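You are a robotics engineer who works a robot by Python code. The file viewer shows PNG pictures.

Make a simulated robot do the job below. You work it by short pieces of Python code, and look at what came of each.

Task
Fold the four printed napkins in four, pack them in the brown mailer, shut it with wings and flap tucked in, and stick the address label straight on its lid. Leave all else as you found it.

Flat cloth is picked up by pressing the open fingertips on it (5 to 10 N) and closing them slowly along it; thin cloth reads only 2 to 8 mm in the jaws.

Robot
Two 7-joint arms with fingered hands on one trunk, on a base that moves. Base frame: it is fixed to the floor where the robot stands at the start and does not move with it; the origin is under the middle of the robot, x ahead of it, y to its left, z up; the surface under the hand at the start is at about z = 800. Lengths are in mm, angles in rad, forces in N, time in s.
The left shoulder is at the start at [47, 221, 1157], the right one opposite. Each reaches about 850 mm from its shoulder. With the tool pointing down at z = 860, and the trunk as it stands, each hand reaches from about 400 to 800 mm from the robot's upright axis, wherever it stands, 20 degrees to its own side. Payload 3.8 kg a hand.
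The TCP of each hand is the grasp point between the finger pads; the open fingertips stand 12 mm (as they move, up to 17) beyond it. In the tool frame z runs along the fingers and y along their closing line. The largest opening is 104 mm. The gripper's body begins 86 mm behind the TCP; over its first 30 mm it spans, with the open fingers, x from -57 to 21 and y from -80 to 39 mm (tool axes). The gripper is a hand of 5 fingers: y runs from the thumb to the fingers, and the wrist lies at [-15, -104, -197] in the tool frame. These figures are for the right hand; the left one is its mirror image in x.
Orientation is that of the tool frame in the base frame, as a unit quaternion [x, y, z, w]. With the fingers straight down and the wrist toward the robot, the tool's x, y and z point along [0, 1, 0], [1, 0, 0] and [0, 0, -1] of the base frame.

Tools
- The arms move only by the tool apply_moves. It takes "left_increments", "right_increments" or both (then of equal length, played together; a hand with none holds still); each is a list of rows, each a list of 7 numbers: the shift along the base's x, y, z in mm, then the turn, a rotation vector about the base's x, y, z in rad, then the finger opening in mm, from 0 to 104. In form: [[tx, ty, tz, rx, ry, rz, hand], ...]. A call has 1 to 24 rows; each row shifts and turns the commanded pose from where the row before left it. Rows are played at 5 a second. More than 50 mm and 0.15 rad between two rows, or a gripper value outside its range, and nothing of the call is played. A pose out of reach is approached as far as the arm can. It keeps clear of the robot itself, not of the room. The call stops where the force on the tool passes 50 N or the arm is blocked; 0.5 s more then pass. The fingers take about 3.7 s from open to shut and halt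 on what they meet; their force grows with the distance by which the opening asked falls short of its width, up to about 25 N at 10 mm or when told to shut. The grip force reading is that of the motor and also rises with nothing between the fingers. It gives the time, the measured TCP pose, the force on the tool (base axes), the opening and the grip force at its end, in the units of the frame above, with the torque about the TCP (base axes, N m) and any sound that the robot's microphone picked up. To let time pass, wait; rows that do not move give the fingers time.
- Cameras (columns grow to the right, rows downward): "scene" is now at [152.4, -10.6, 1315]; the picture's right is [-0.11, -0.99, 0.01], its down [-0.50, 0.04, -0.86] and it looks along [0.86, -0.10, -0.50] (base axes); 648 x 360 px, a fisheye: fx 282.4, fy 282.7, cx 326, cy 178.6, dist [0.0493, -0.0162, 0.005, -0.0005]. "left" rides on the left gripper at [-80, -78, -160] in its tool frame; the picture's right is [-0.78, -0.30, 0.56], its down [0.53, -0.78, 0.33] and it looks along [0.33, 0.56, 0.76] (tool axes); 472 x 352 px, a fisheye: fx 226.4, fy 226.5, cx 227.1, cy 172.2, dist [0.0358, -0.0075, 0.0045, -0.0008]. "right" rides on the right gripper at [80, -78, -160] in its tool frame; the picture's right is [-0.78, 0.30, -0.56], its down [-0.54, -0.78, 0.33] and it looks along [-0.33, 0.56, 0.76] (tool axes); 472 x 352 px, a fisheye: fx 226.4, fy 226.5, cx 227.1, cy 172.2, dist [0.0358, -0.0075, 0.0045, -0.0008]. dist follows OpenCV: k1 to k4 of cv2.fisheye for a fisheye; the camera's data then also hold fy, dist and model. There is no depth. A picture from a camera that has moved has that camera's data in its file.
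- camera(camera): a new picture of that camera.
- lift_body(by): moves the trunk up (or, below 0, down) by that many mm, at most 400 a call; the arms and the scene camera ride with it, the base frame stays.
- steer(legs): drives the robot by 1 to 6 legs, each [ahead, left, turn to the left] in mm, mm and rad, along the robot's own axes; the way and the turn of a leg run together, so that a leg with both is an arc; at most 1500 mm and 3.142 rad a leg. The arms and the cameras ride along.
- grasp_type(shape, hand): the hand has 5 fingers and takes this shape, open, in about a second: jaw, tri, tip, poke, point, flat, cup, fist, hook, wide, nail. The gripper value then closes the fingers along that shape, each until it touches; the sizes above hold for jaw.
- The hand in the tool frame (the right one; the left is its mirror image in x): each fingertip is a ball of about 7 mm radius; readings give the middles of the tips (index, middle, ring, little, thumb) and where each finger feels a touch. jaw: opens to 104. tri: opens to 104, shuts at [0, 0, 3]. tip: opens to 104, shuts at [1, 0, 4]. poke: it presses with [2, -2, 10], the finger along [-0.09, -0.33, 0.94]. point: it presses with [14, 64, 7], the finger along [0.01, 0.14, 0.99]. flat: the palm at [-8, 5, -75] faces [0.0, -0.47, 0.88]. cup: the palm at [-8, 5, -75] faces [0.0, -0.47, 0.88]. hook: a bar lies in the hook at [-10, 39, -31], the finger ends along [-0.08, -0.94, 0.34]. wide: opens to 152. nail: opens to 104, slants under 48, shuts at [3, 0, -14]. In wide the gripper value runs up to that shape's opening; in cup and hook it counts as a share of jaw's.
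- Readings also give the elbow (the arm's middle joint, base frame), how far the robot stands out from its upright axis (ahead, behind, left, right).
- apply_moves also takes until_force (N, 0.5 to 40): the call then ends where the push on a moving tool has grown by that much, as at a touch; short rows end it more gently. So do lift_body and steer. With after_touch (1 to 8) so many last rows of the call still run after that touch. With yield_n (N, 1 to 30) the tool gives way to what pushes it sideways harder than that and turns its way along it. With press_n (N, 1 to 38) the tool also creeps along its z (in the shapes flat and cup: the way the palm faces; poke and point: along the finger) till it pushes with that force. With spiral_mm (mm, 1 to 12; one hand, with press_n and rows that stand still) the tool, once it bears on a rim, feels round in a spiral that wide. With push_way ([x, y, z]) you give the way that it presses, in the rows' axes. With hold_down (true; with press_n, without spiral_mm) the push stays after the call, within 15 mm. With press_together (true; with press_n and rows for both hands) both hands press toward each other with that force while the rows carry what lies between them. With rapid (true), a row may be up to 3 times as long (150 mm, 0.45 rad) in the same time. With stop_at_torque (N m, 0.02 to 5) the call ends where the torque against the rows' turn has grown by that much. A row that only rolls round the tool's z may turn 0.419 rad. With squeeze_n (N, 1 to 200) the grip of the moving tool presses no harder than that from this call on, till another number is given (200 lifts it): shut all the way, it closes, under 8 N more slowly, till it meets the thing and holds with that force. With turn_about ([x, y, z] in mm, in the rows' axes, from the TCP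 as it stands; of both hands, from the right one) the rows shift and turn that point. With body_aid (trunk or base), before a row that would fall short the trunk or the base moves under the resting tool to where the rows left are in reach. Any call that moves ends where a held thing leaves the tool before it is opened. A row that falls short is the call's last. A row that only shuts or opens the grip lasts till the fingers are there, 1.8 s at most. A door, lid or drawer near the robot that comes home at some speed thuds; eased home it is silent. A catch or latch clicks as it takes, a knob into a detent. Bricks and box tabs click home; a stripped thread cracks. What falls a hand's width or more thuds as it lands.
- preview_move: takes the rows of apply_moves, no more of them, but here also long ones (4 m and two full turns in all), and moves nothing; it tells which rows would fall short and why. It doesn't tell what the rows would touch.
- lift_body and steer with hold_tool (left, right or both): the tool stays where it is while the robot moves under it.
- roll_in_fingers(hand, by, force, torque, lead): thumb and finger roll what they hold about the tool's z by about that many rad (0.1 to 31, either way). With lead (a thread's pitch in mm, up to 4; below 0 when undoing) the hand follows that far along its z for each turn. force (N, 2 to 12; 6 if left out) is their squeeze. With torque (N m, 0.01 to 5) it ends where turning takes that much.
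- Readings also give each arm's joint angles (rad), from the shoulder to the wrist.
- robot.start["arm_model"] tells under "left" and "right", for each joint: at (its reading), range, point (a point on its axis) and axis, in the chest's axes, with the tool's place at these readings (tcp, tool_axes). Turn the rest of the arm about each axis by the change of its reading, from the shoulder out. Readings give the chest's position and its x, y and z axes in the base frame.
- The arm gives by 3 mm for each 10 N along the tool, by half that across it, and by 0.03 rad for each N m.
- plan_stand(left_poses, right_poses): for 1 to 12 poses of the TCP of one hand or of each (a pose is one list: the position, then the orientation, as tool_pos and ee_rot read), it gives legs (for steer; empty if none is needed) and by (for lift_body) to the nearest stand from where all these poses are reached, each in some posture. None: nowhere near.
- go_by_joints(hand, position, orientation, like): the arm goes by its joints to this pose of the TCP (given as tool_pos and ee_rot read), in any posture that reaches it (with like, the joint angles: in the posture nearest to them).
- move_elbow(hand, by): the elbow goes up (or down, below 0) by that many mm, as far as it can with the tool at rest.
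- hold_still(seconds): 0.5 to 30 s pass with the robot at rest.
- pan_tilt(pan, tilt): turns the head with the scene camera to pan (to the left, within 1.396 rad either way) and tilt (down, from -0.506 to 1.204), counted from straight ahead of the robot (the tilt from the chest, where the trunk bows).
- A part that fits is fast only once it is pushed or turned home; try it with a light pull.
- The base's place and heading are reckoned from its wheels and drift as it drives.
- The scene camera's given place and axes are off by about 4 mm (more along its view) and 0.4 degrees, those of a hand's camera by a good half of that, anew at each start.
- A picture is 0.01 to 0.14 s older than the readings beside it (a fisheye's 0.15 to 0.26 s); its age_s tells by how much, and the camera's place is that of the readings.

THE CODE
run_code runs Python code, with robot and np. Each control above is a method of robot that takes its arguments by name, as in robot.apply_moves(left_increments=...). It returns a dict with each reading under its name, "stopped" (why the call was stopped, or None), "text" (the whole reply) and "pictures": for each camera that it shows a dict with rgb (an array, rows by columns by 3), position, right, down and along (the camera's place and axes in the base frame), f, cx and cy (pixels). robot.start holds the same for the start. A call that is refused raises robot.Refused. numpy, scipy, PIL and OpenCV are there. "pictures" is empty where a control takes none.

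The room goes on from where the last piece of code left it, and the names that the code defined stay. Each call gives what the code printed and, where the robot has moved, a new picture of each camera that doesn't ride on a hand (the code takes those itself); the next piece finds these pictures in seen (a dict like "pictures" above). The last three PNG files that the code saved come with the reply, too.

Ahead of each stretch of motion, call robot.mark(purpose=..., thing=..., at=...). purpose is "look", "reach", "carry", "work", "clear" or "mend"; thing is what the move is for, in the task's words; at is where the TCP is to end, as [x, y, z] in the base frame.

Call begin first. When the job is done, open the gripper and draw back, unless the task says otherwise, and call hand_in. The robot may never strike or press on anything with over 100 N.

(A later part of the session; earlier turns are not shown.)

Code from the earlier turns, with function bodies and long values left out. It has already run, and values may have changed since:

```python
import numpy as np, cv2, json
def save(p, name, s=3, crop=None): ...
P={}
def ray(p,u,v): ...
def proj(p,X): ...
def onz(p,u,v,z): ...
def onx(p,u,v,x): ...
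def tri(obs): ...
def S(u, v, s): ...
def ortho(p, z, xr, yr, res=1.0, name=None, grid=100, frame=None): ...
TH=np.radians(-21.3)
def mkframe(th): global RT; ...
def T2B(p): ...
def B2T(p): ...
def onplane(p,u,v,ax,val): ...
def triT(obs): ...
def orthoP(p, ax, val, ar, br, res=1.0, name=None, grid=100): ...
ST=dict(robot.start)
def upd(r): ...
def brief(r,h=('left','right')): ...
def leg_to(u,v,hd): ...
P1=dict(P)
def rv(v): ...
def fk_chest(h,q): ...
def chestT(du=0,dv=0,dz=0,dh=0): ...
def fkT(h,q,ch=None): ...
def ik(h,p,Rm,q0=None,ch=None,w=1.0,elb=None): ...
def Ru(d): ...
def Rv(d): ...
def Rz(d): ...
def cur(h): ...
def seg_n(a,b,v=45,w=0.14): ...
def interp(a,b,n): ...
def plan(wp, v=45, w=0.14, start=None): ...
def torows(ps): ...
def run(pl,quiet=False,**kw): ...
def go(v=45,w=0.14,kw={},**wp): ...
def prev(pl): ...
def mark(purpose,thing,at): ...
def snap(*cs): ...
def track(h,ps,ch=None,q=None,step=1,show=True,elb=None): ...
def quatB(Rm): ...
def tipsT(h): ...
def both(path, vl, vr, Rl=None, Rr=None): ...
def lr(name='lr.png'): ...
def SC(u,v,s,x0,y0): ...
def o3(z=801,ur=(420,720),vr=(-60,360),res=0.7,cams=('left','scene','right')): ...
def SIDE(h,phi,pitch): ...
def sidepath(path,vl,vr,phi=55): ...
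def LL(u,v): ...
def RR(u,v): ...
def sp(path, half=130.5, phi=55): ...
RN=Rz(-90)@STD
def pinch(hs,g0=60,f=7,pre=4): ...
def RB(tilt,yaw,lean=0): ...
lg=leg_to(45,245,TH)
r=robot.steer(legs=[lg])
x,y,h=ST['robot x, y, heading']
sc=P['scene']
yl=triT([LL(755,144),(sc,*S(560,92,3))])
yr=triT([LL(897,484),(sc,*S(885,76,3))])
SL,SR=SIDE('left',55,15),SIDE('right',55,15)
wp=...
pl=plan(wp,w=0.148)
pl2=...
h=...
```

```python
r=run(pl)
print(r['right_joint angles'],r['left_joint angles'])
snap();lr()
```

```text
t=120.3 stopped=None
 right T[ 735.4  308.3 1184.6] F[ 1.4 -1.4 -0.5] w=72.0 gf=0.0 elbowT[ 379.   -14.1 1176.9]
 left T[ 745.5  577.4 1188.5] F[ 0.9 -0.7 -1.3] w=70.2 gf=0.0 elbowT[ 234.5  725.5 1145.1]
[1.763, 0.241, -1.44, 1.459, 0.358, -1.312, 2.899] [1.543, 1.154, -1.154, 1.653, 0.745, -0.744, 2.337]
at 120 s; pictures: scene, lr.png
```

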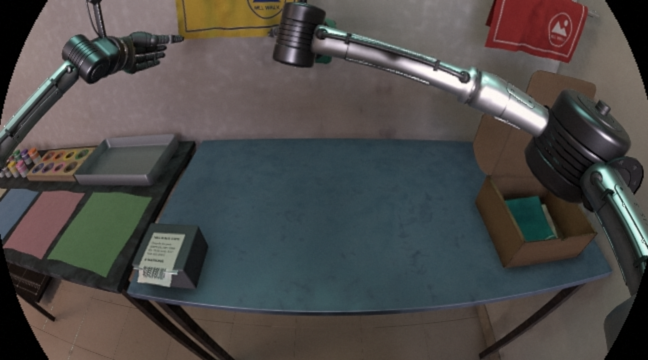

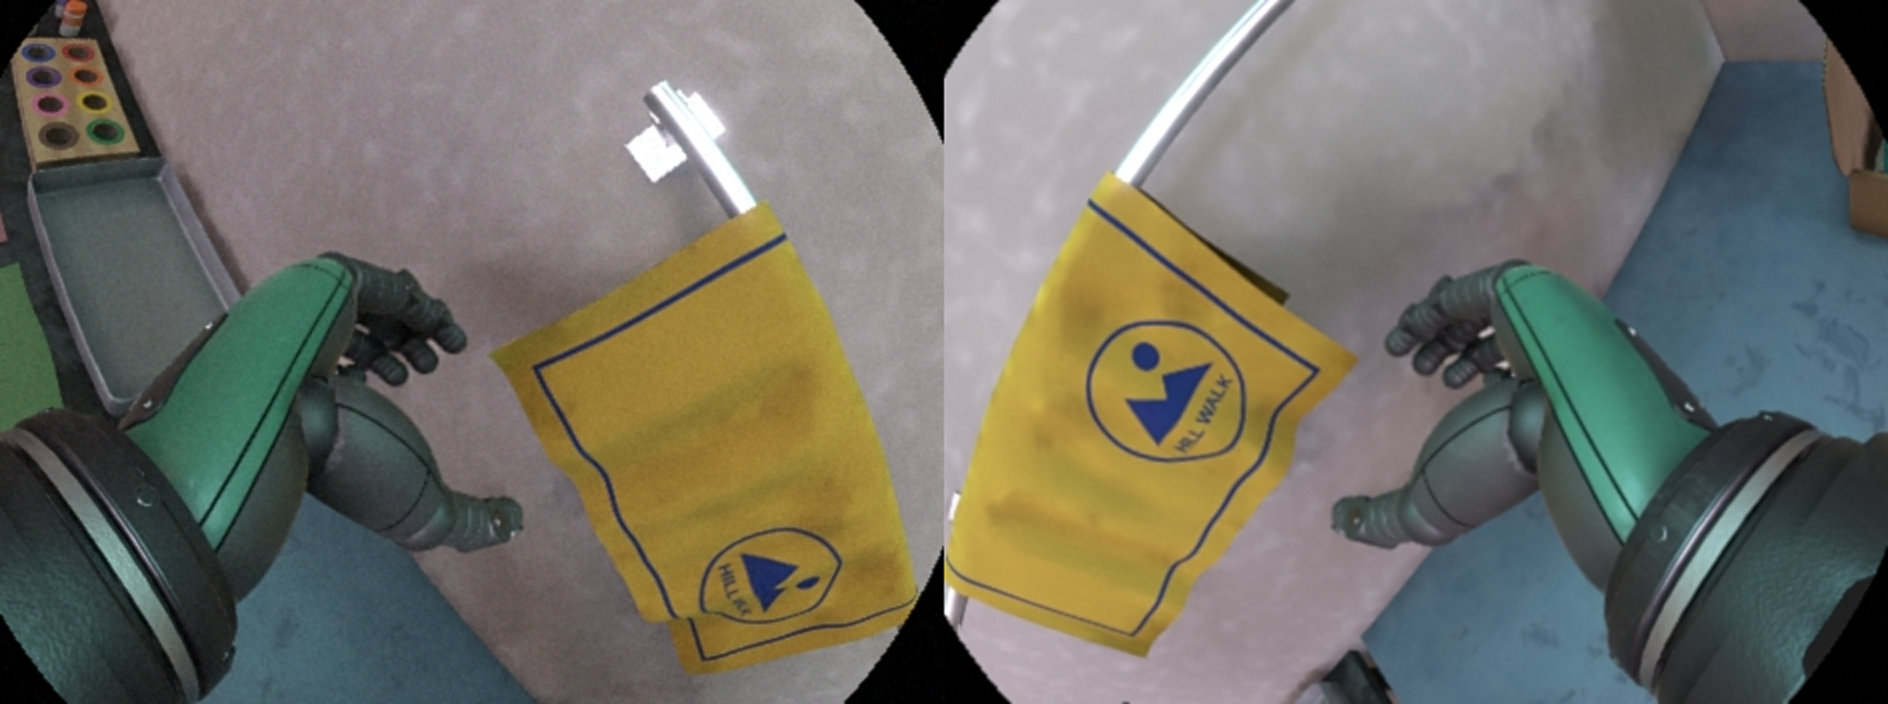

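```python
yl=triT([LL(536,369),RR(1135,635)]);yr=triT([LL(703,659),RR(1318,370)]);print(yl,yr)
print(triT([LL(491,356),RR(1146,658)]),triT([LL(686,675),RR(1358,357)]))
def grab(cl,cr,SL,SR):
    cl=np.array(cl,float);cr=np.array(cr,float)
    r=go(v=35,left=[(cl+[0,7,0],SL,70),(cl+[0,3,0],SL,45,4),(cl+[0,1,0],SL,20,4),(None,None,0,1),(None,None,0,1)],
              right=[(cr+[0,-7,0],SR,70),(cr+[0,-3,0],SR,45,4),(cr+[0,-1,0],SR,20,4),(None,None,0,1),(None,None,0,1)])
    for h in ['left','right']: print(r[h+'_fingertips'])
    return r
if max(yl[1].max(),yr[1].max())<3:
    grab(yl[0]+[0,0,2],yr[0]+[0,0,2],SL,SR)
    snap();lr()
```

```text
(array([ 832.8,  571.7, 1188.2]), array([0.2, 0.2])) (array([ 822.8,  313.3, 1181.7]), array([0.4, 0.4]))
(array([ 827.9,  592.8, 1171.3]), array([0.9, 0.9])) (array([ 824.7,  294.2, 1161.1]), array([1.6, 1.6]))
t=127.6 stopped=None
 left T[ 832.7  573.  1190.1] F[ 0.6 -0.8 -1.3] w=0.0 gf=24.5 elbowT[ 305.8  669.7 1145. ]
 right T[ 823.2  312.6 1183.4] F[ 1.7 -1.3 -0.4] w=3.9 gf=25.2 elbowT[ 381.9   50.1 1168.1]
[[-6.9, 3.8, 5.2], [9.7, 2.8, 4.9], [26.9, -0.4, 1.2], [41.8, 2.5, -11.9], [0.3, -4.0, 4.2]]
[[4.9, 10.5, 3.8], [-11.0, 4.5, 0.6], [-28.0, 4.9, -0.2], [-43.1, 7.0, -11.8], [0.9, 3.4, -1.5]]
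at 128 s; pictures: scene, lr.png
```

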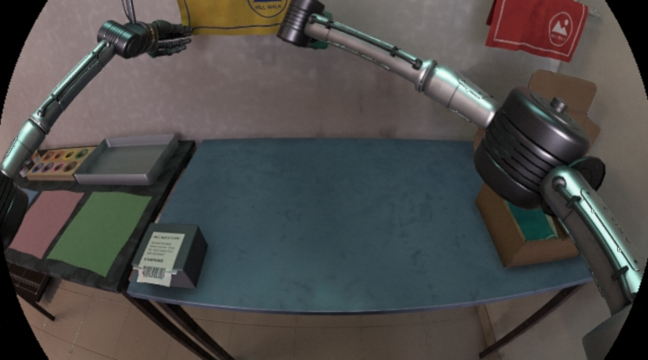

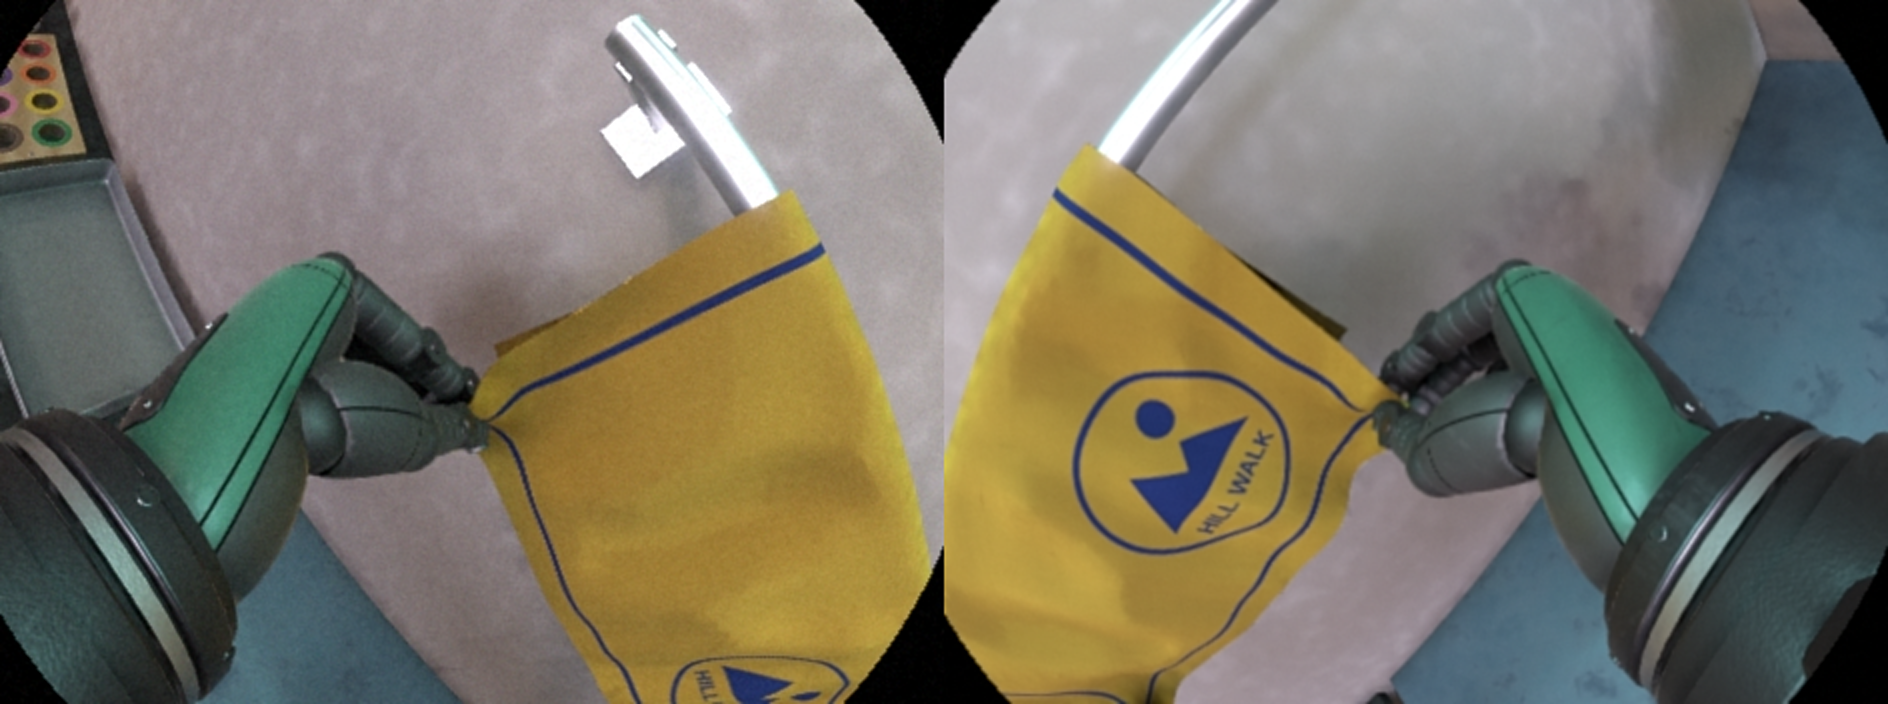

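```python
mark('carry','yellow napkin',(520,70,1140))
pl=plan(sp([(765,425,1197,25,0,3),(690,385,1212,36,0,3),(610,320,1212,48,0,3),(545,235,1170,60,0,3),(520,205,1145,64,0,2)],half=132),v=34)
rr=prev(pl)
if 'every row is in reach' in rr['text']:
    r=run(pl)
    snap();lr();save(P['scene'],'scene.png',4,(190,0,510,320))
```

```text
16 rows: every row is in reach
left fingertips at the last pose, as now bent (base frame): [[616.0, 122.0, 1142.0], [599.0, 126.0, 1135.0], [584.0, 132.0, 1133.0], [571.0, 148.0, 1134.0], [604.0, 119.0, 1143.0]]
right fingertips at the last pose, as now bent (base frame): [[518.0, -131.0, 1139.0], [502.0, -121.0, 1137.0], [487.0, -116.0, 1130.0], [468.0, -118.0, 1131.0], [512.0, -124.0, 1145.0]]
t=131.8 stopped=None
 left T[ 520.1  336.7 1145. ] F[ 0.4 -0.4 -0.8] w=0.0 gf=25.0 elbowT[ 312.1  652.8 1212.2]
 right T[ 519.9   73.  1145.3] F[ 0.8 -0.2 -0.3] w=2.1 gf=25.2 elbowT[ 264.9 -205.9 1180.2]
at 132 s; pictures: scene, lr.png, scene.png
```

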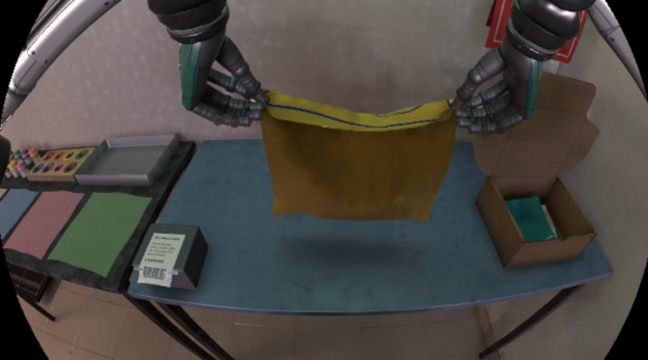

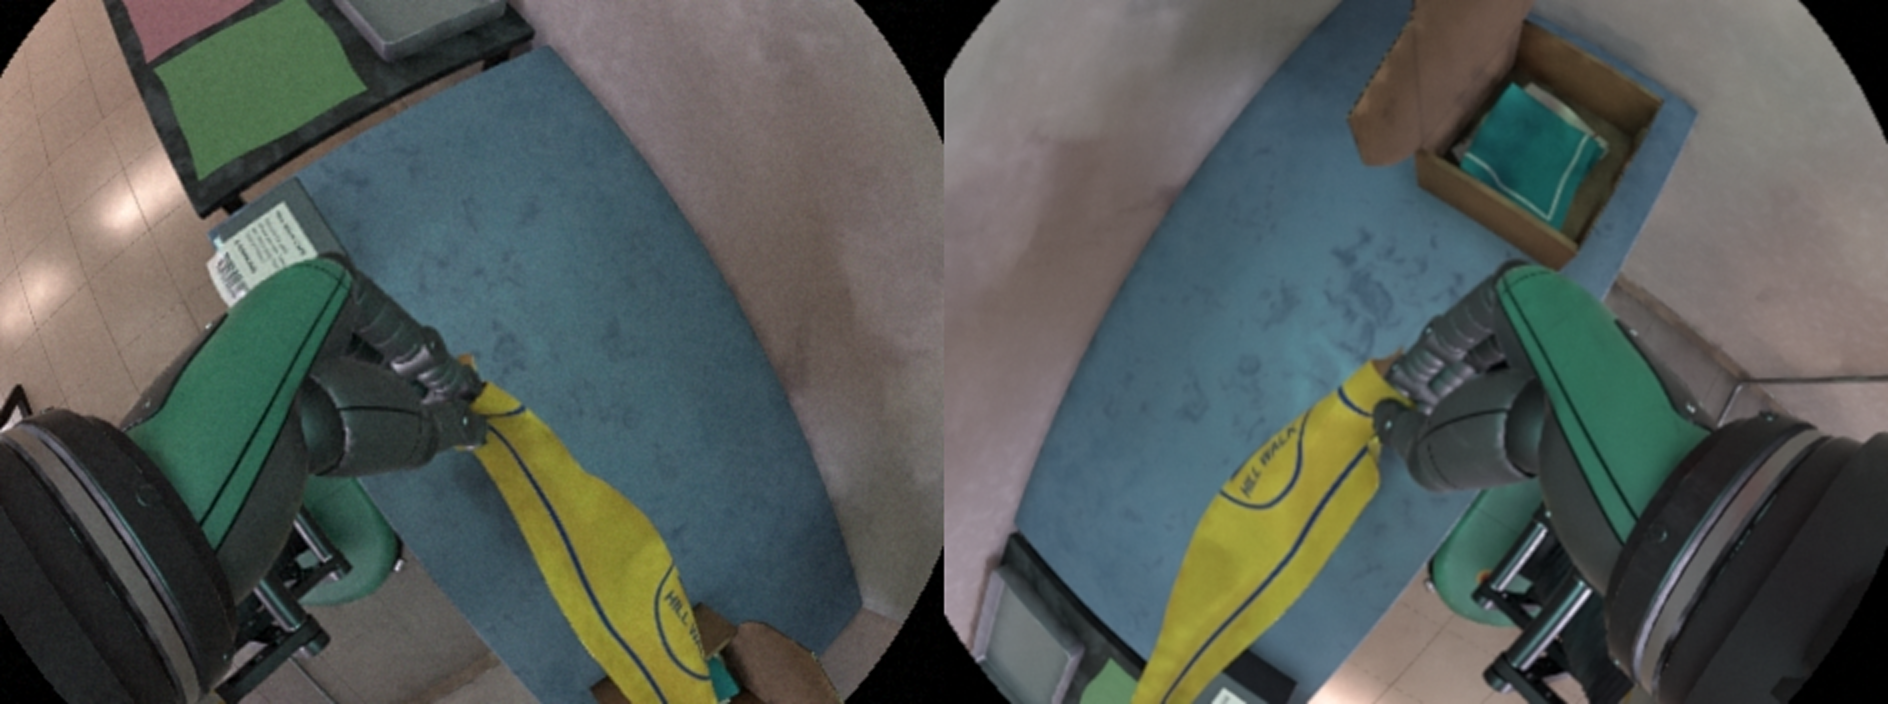

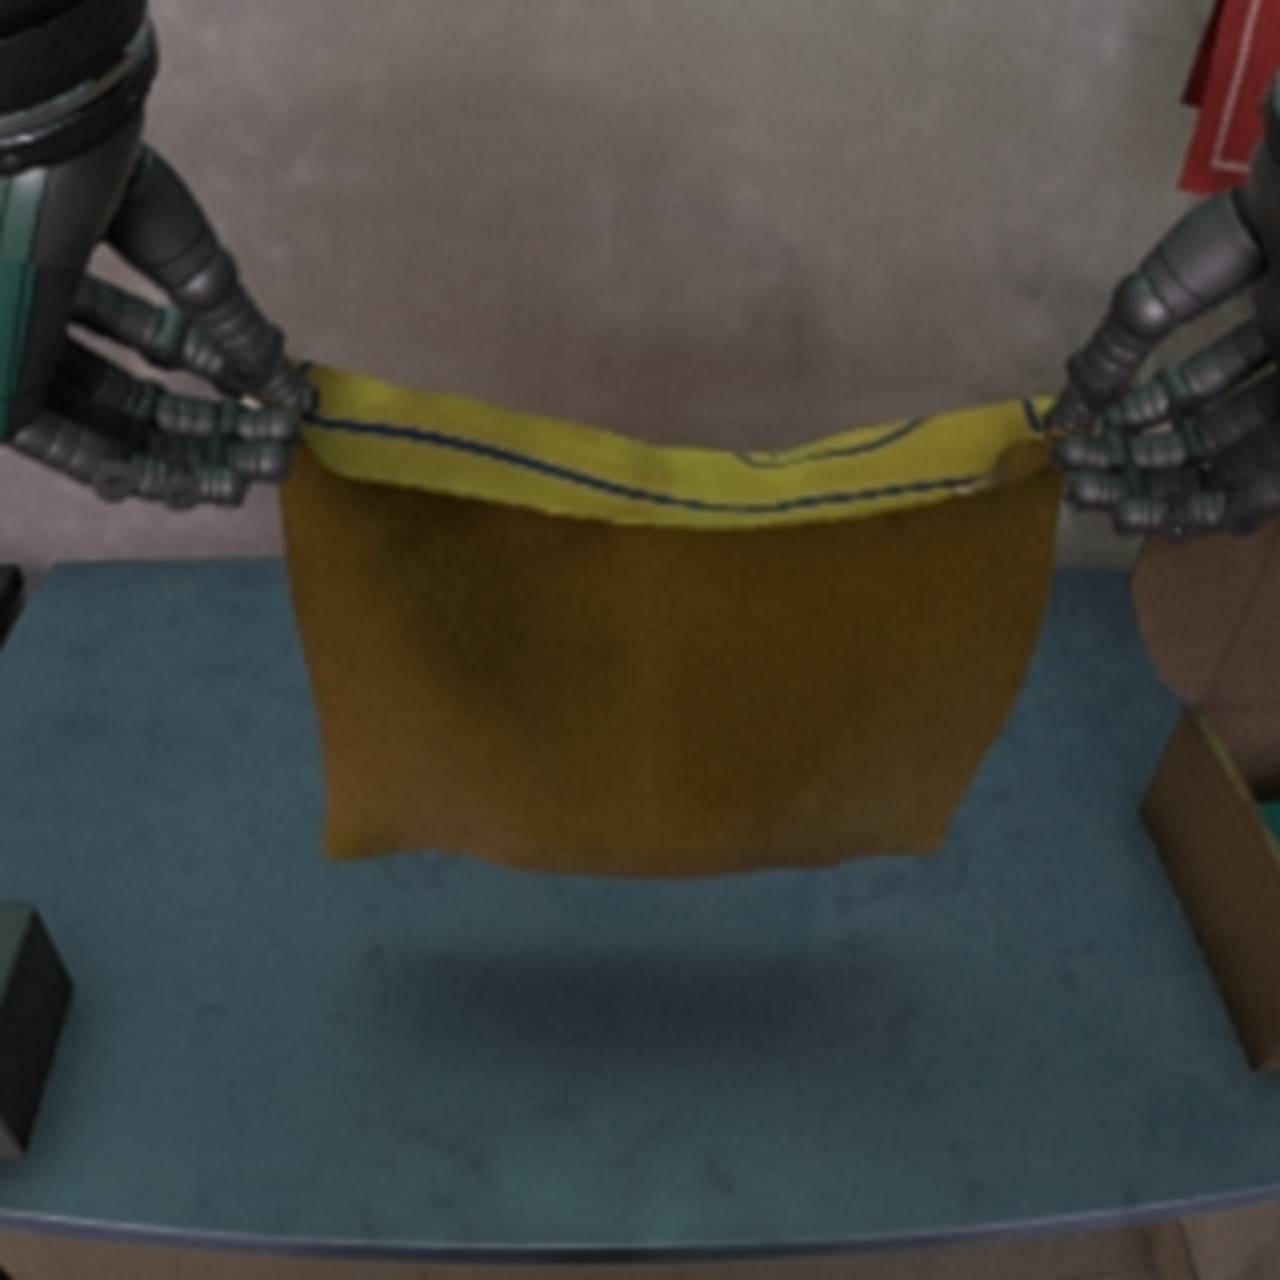

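```python
mark('work','yellow napkin',(512,65,828))
def zlay(vc,half):
    pl=plan(sp([(482,vc,1105,70,0,2),(482,vc,1083,72,0,2),(560,vc,1012,82,0,4),(660,vc,930,92,0,4),(664,vc,915,94,0,1),(648,vc,895,95,0,1),(585,vc,872,95,0,3)],half=half),v=32)
    rr=prev(pl)
    if 'every row is in reach' in rr['text']:
        return run(pl)
r=zlay(200,135.5)
snap();lr();o3(800,vr=(0,420))
```

```text
18 rows: every row is in reach
left fingertips at the last pose, as now bent (base frame): [[673.0, 98.0, 864.0], [656.0, 103.0, 868.0], [641.0, 108.0, 874.0], [632.0, 122.0, 884.0], [664.0, 96.0, 869.0]]
right fingertips at the last pose, as now bent (base frame): [[567.0, -160.0, 860.0], [557.0, -152.0, 868.0], [541.0, -146.0, 871.0], [525.0, -149.0, 881.0], [568.0, -156.0, 870.0]]
t=136.4 stopped=None
 left T[584.6 335.4 871.5] F[-0.   0.3 -0.3] w=0.0 gf=24.9 elbowT[ 353.6  593.8 1115.9]
 right T[584.3  64.2 871.2] F[ 0.9 -0.3 -0.4] w=2.1 gf=25.0 elbowT[ 315.3 -148.4 1093.2]
at 137 s; pictures: scene, lr.png, o1.png
```

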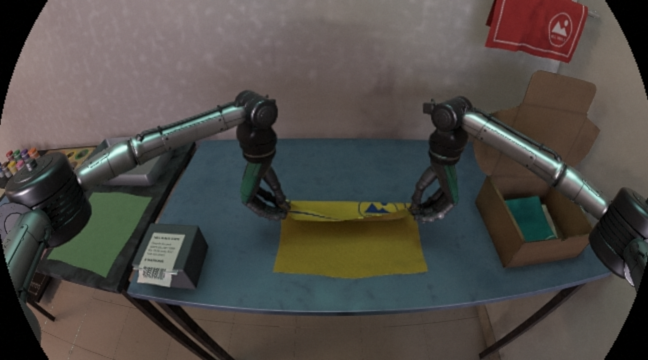

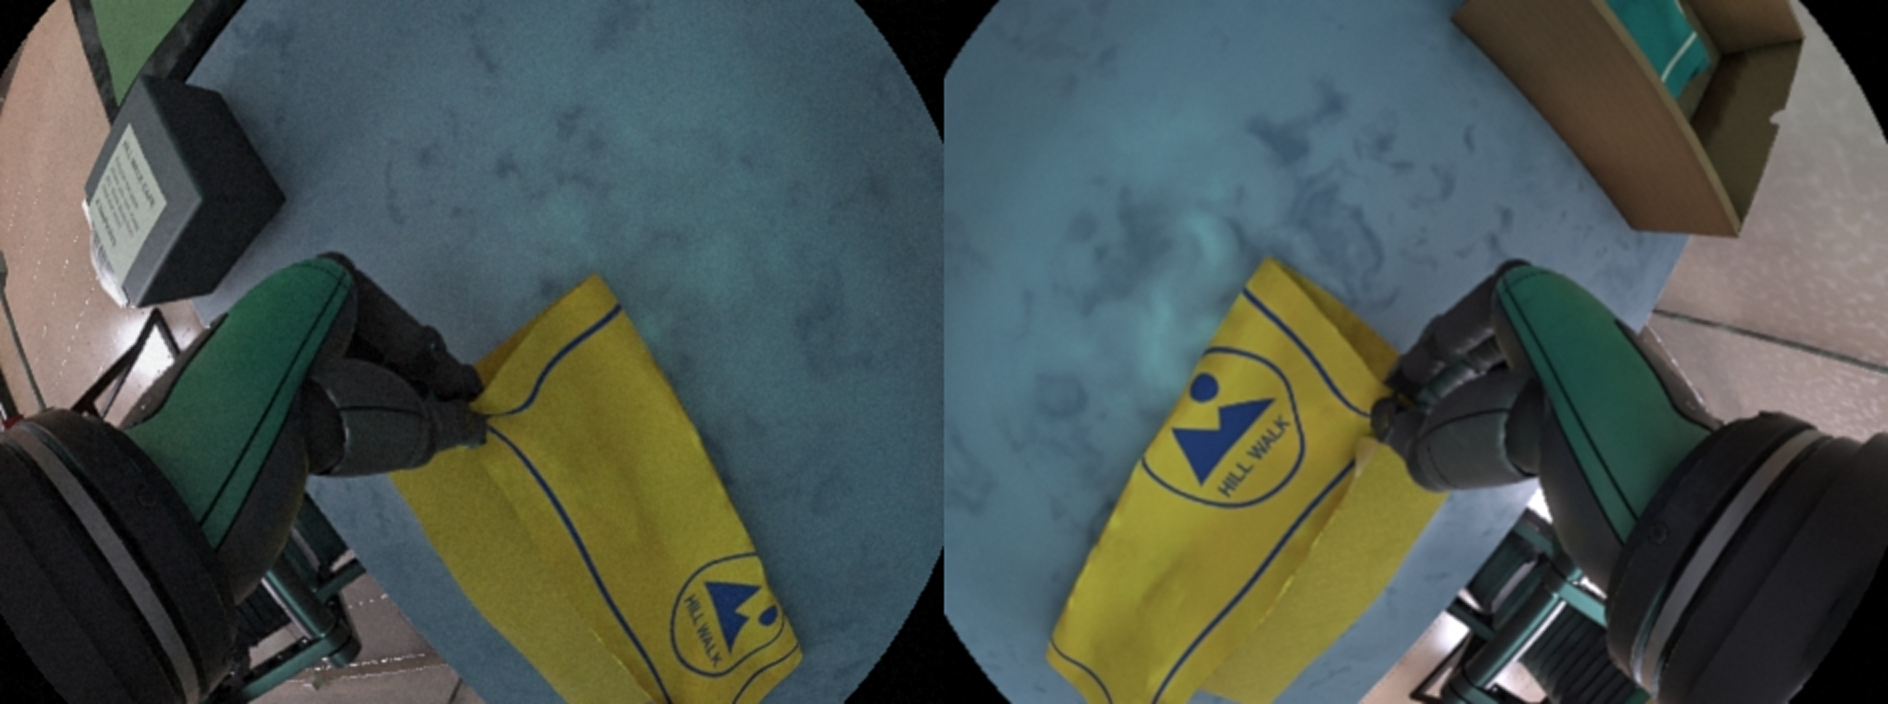

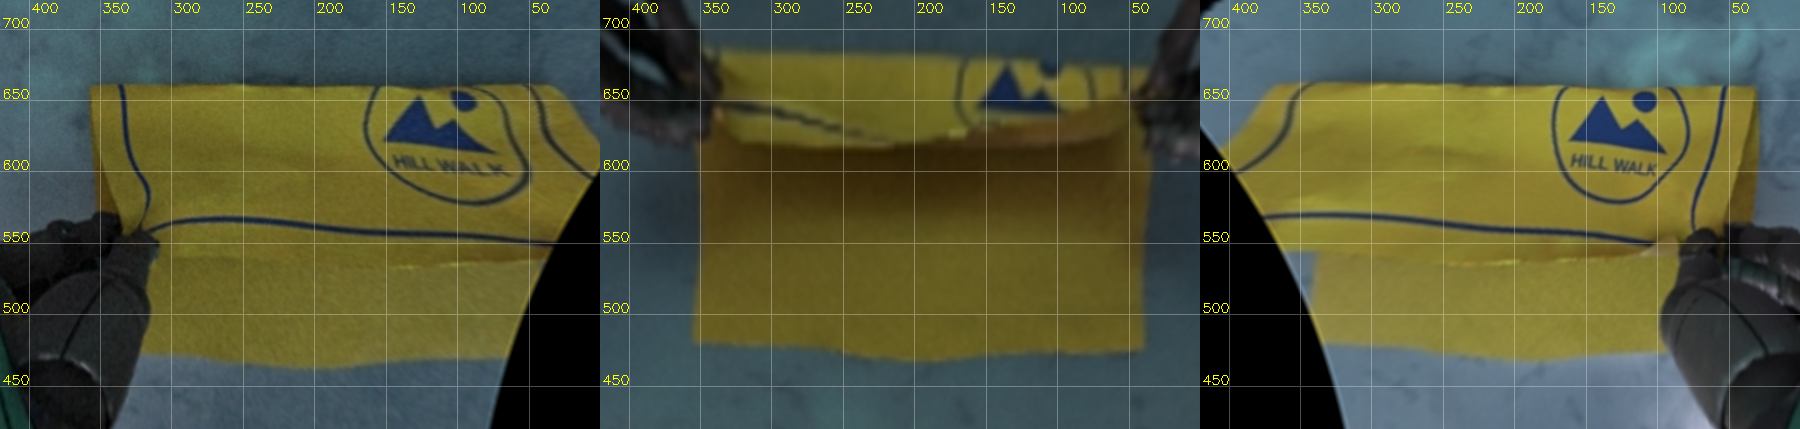

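```python
def zend(ul,ur,vl,vr):
    SL,SR=SIDE('left',55,95),SIDE('right',55,95)
    r=run(plan({'left':[((ul+40,vl,846),SL,0,2),((ul+12,vl,830),SL,0,2),((ul,vl,826),SL,0,1)],'right':[((ur+40,vr,846),SR,0,2),((ur+12,vr,830),SR,0,2),((ur,vr,826),SR,0,1)]}))
    return r
def zrel(name):
    (ul,vl,_),SL=cur('left');(ur,vr,_),SR=cur('right')
    mark('clear',name,(ur+4,vr-35,890))
    return run(plan({'left':[((ul,vl,828),SL,16,3),((ul,vl+5,832),SL,28,2),((ul,vl+35,840),SL,34,3),((ul+8,vl+45,890),SL,40,2)],
            'right':[((ur,vr,828),SR,16,3),((ur,vr-5,832),SR,28,2),((ur,vr-32,840),SR,34,3),((ur+4,vr-35,890),SR,40,2)]}))
zend(498,497,329,58)
snap();lr('c1.png')
zrel('yellow napkin')
snap();lr();o3(802,vr=(0,420))
```

```text
t=138.2 stopped=None
 left T[498.7 328.8 826. ] F[-0.3 -0.1  0. ] w=0.0 gf=25.1 elbowT[ 328.5  630.4 1097.8]
 right T[497.5  58.1 826.2] F[ 0.7  0.1 -0.6] w=2.1 gf=24.8 elbowT[ 264.  -195.4 1081. ]
t=142.1 stopped=None
 left T[506.4 373.7 890.6] F[-0.   0.1 -0.1] w=39.8 gf=0.0 elbowT[ 309.9  662.  1123. ]
 right T[501.3  22.4 890.1] F[ 0.8 -0.2 -0.4] w=37.2 gf=0.1 elbowT[ 249.4 -213.2 1104. ]
at 142 s; pictures: scene, c1.png, lr.png, o1.png
```

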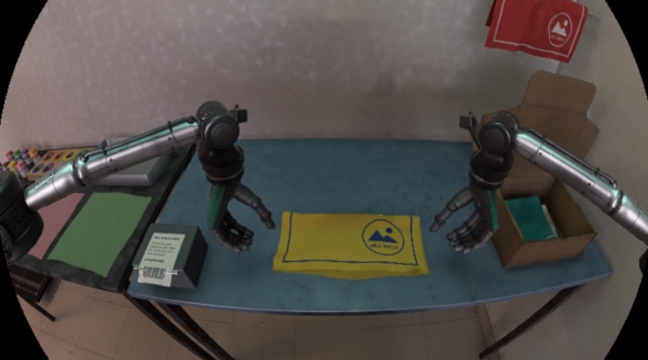

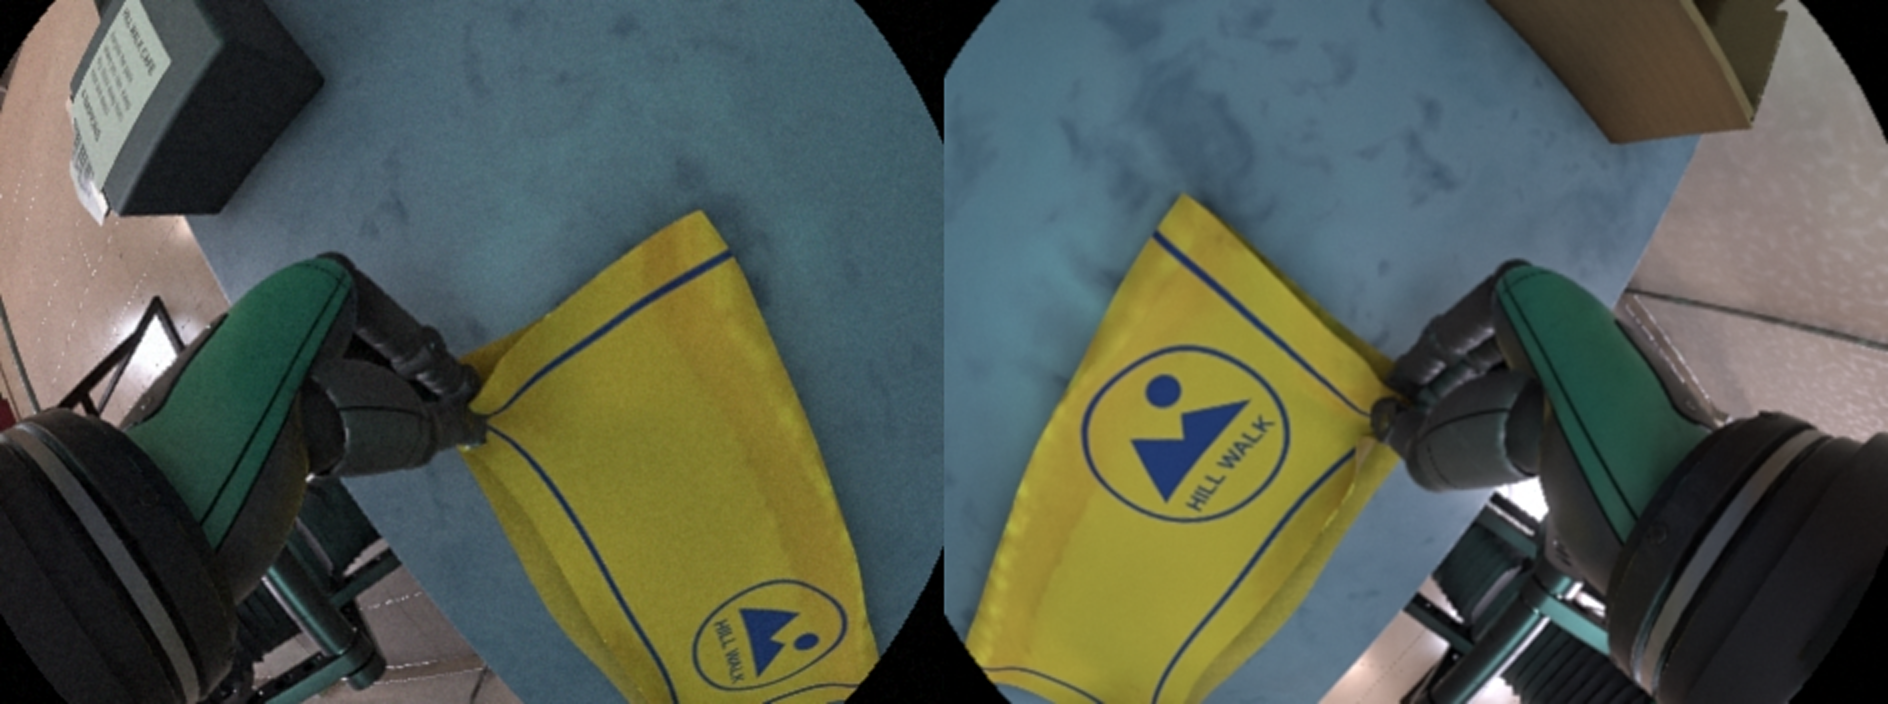

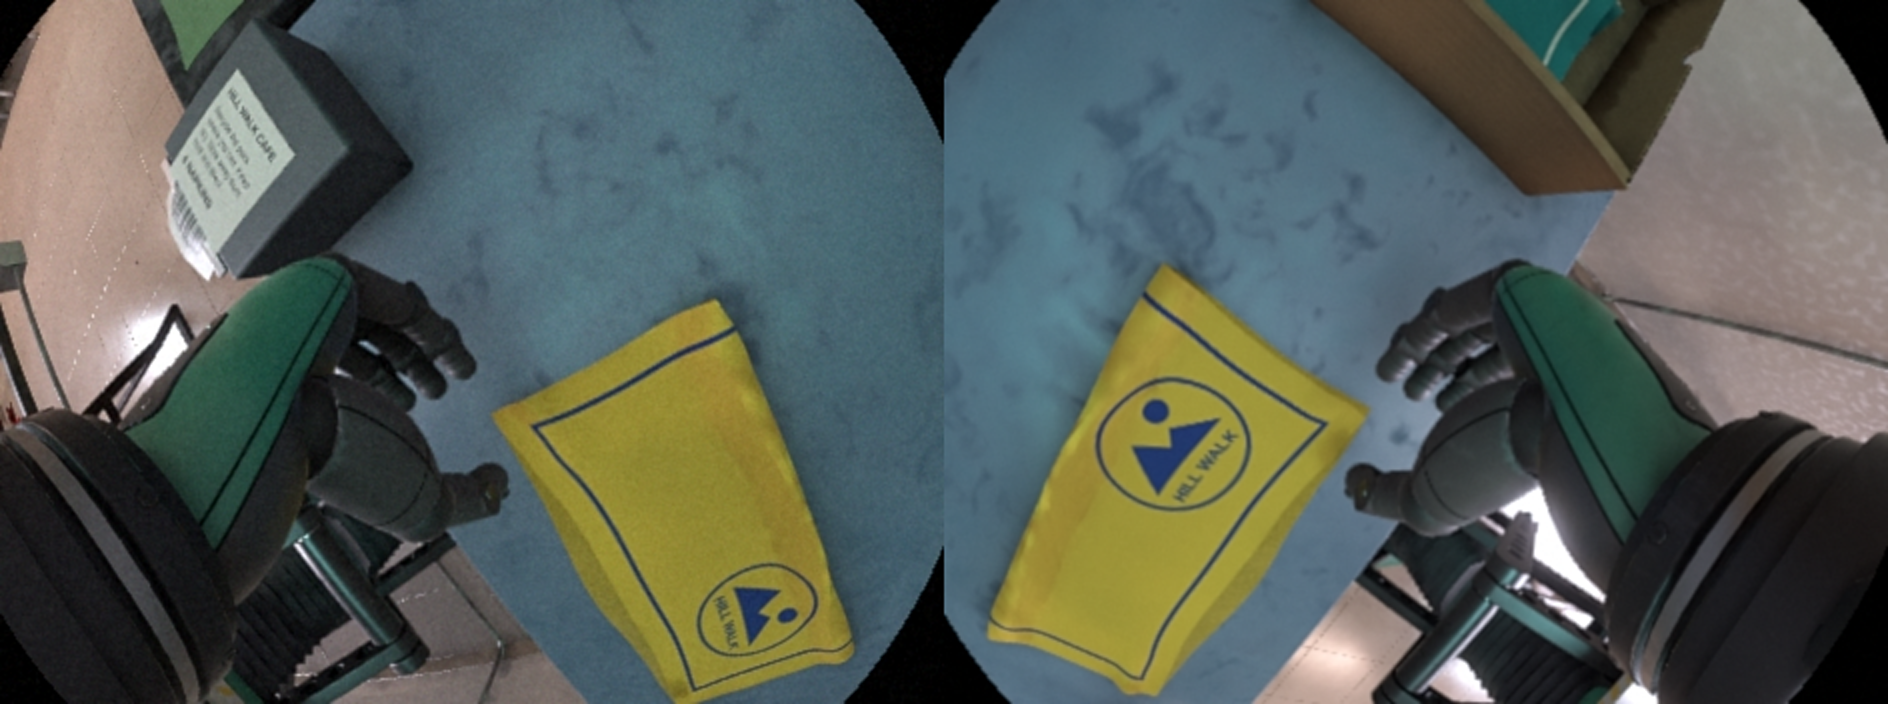

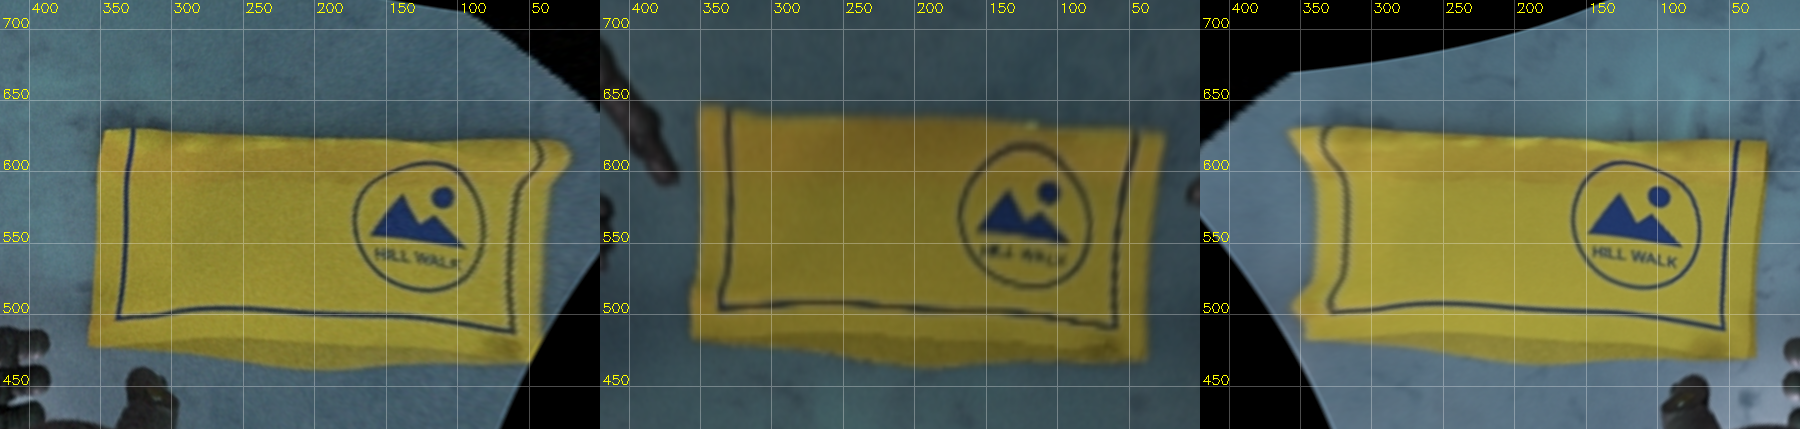

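```python
RNp=Ru(-0.8)@RN
def reach2(u,v,name,left_wp,Rp=RNp):
    mark('reach',name,(u,v,810))
    pl=plan({'right':[((u-15,v-60,880),Ru(10)@RN,60),((u,v,835),Rp,60),((u,v,818),Rp,60)],'left':left_wp})
    rr=prev(pl)
    if 'every row is in reach' not in rr['text']: return
    r=run(pl)
    return run(plan({'right':[((u,v,806),Rp,60,5)]}),until_force=2.5)
r=reach2(556,179,'yellow napkin',[((545,450,1030),SIDE('left',55,72),60),((590,470,1130),SIDE('left',55,55),70),((600,470,1170),SIDE('left',55,50),70)])
snap('right','scene');o3(802,vr=(0,420),cams=('scene','right'));print(tipsT('right'))
```

```text
8 rows: every row is in reach
left fingertips at the last pose, as now bent (base frame): [[752.0, 232.0, 1159.0], [740.0, 237.0, 1148.0], [728.0, 244.0, 1138.0], [715.0, 259.0, 1136.0], [712.0, 200.0, 1180.0]]
right fingertips at the last pose, as now bent (base frame): [[579.0, -62.0, 814.0], [563.0, -56.0, 814.0], [547.0, -50.0, 818.0], [533.0, -46.0, 830.0], [594.0, -9.0, 814.0]]
t=144.7 stopped=None
 right T[556.1 179.5 818.3] F[0. 0. 0.] w=60.6 gf=0.0 elbowT[ 380.3   18.6 1115.9]
 left T[ 599.9  469.6 1169.1] F[ 0.4 -0.5 -0.6] w=67.3 gf=0.0 elbowT[ 243.   717.2 1191.9]
t=146.1 stopped=stopped in row 4 (right hand): the force on the tool changed by as much as was asked; the commanded pose now lies on the row's line, as far along as the tool got
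 right T[555.5 179.2 812. ] F[-0.2  0.3  1.3] w=60.6 gf=0.1 elbowT[ 380.4   18.3 1113. ]
[[561.1 142.4 808.6]
 [544.5 142.1 808.8]
 [527.1 141.6 812.1]
 [514.1 140.6 824.9]
 [556.1 217.4 808.3]]
at 146 s; pictures: scene, o1.png
```

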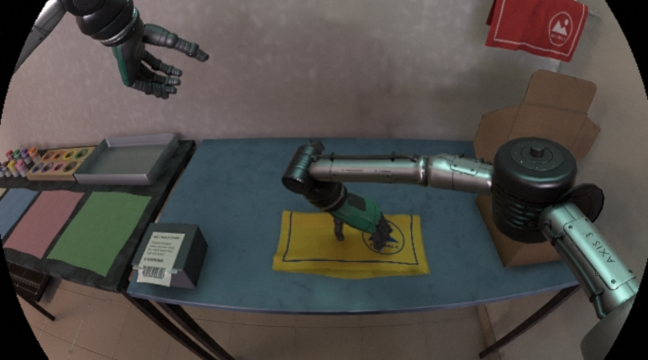

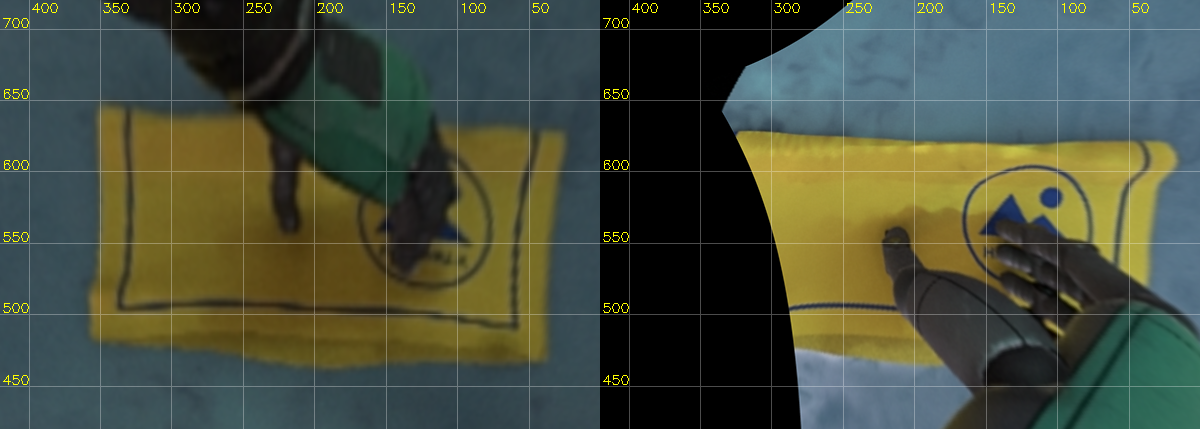

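```python
mark('work','yellow napkin',(556,179,810))
r=pinch(['right'],f=8,pre=3)
snap();lr();o3(802,vr=(0,420))
```

```text
t=151.2 stopped=None
 right T[555.6 179.8 810.6] F[-0.2  0.5  7.4] w=9.4 gf=25.3 elbowT[ 379.6   20.2 1111. ]
right [[5.5, 12.4, 2.9], [-11.4, 11.7, 3.1], [-27.8, 8.3, 0.6], [-43.0, 9.5, -12.2], [1.8, -2.0, -1.1]] None
at 151 s; pictures: scene, lr.png, o1.png
```

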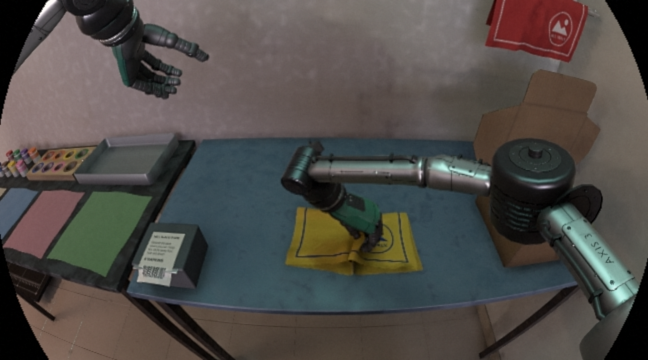

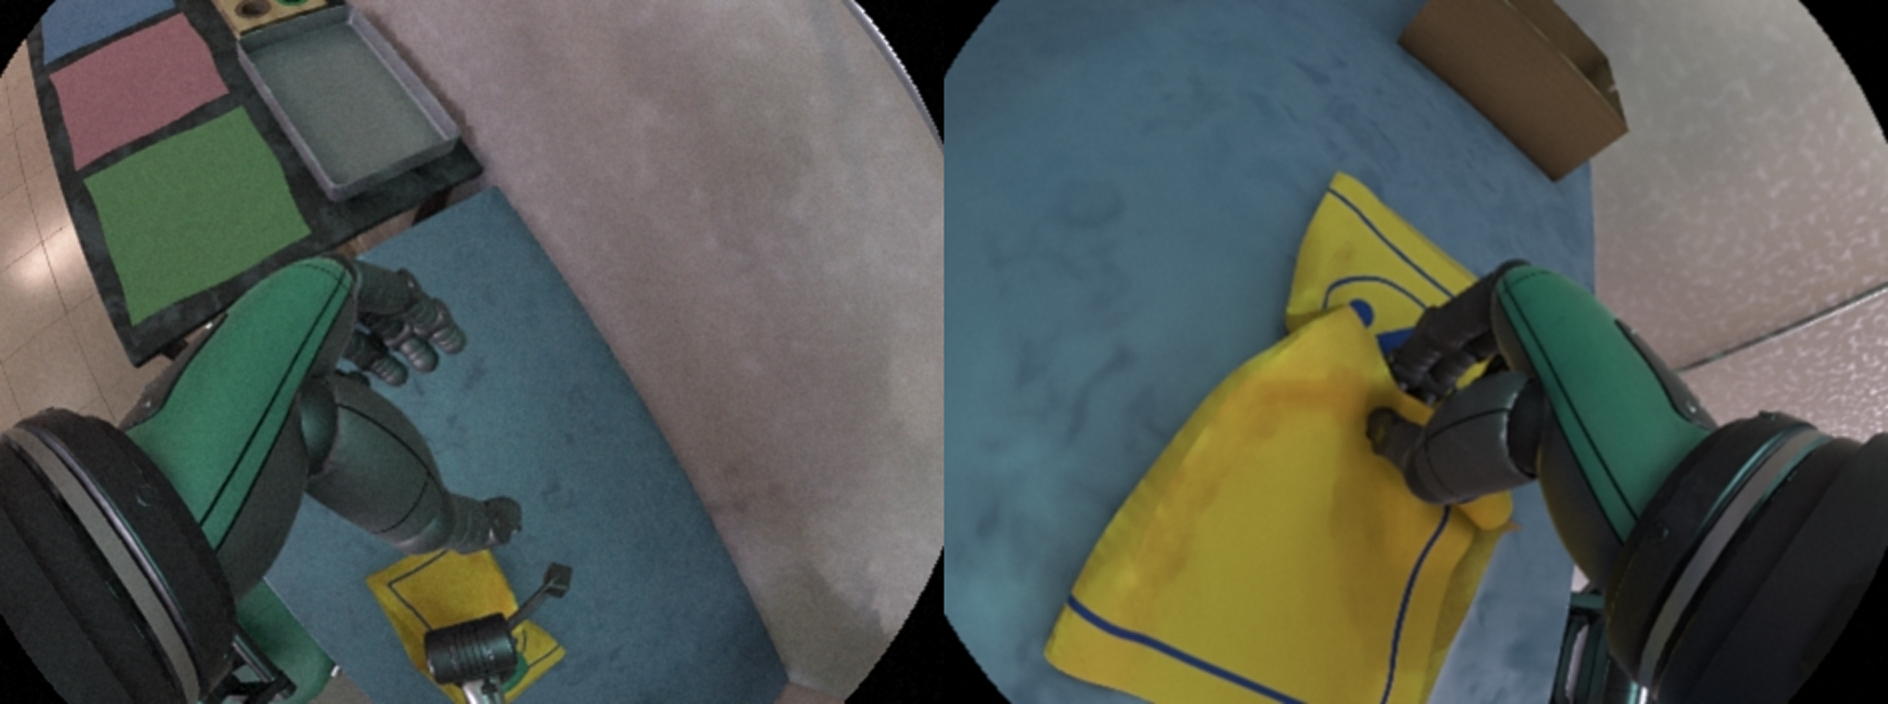

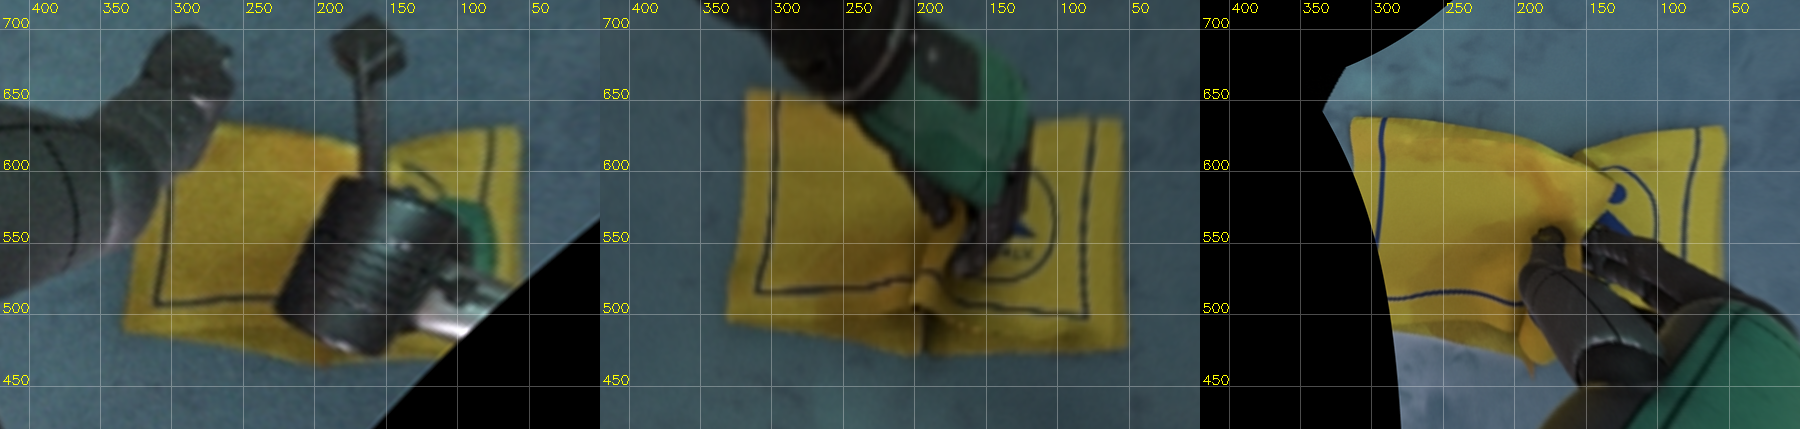

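```python
mark('carry','yellow napkin',(565,-325,865))
pl=plan({'right':[((556,179,835),RN,0,2),((557,170,910),RB(5,0),0,3),((560,120,988),RB(10,0,-2),0,3),((564,-80,988),RB(14,0,-4),0),((565,-165,972),RB(17,0,-5),0),((565,-232,932),RB(20,0,-5),0)]},v=34)
rr=prev(pl)
if 'every row is in reach' in rr['text']:
    r=run(pl)
    snap();lr();save(P['scene'],'scene.png',6,(428,80,648,300));o3(900,(420,720),(-430,-60),0.6,('right','scene'))
```

```text
20 rows: every row is in reach
right fingertips at the last pose, as now bent (base frame): [[444.0, -435.0, 921.0], [430.0, -428.0, 920.0], [415.0, -418.0, 922.0], [397.0, -418.0, 932.0], [445.0, -421.0, 929.0]]
t=155.8 stopped=None
 right T[ 565.  -233.4  927.7] F[ 0.4  0.1 -0.4] w=4.9 gf=25.0 elbowT[ 205.5 -240.7 1181.2]
at 156 s; pictures: scene, lr.png, scene.png, o1.png
```

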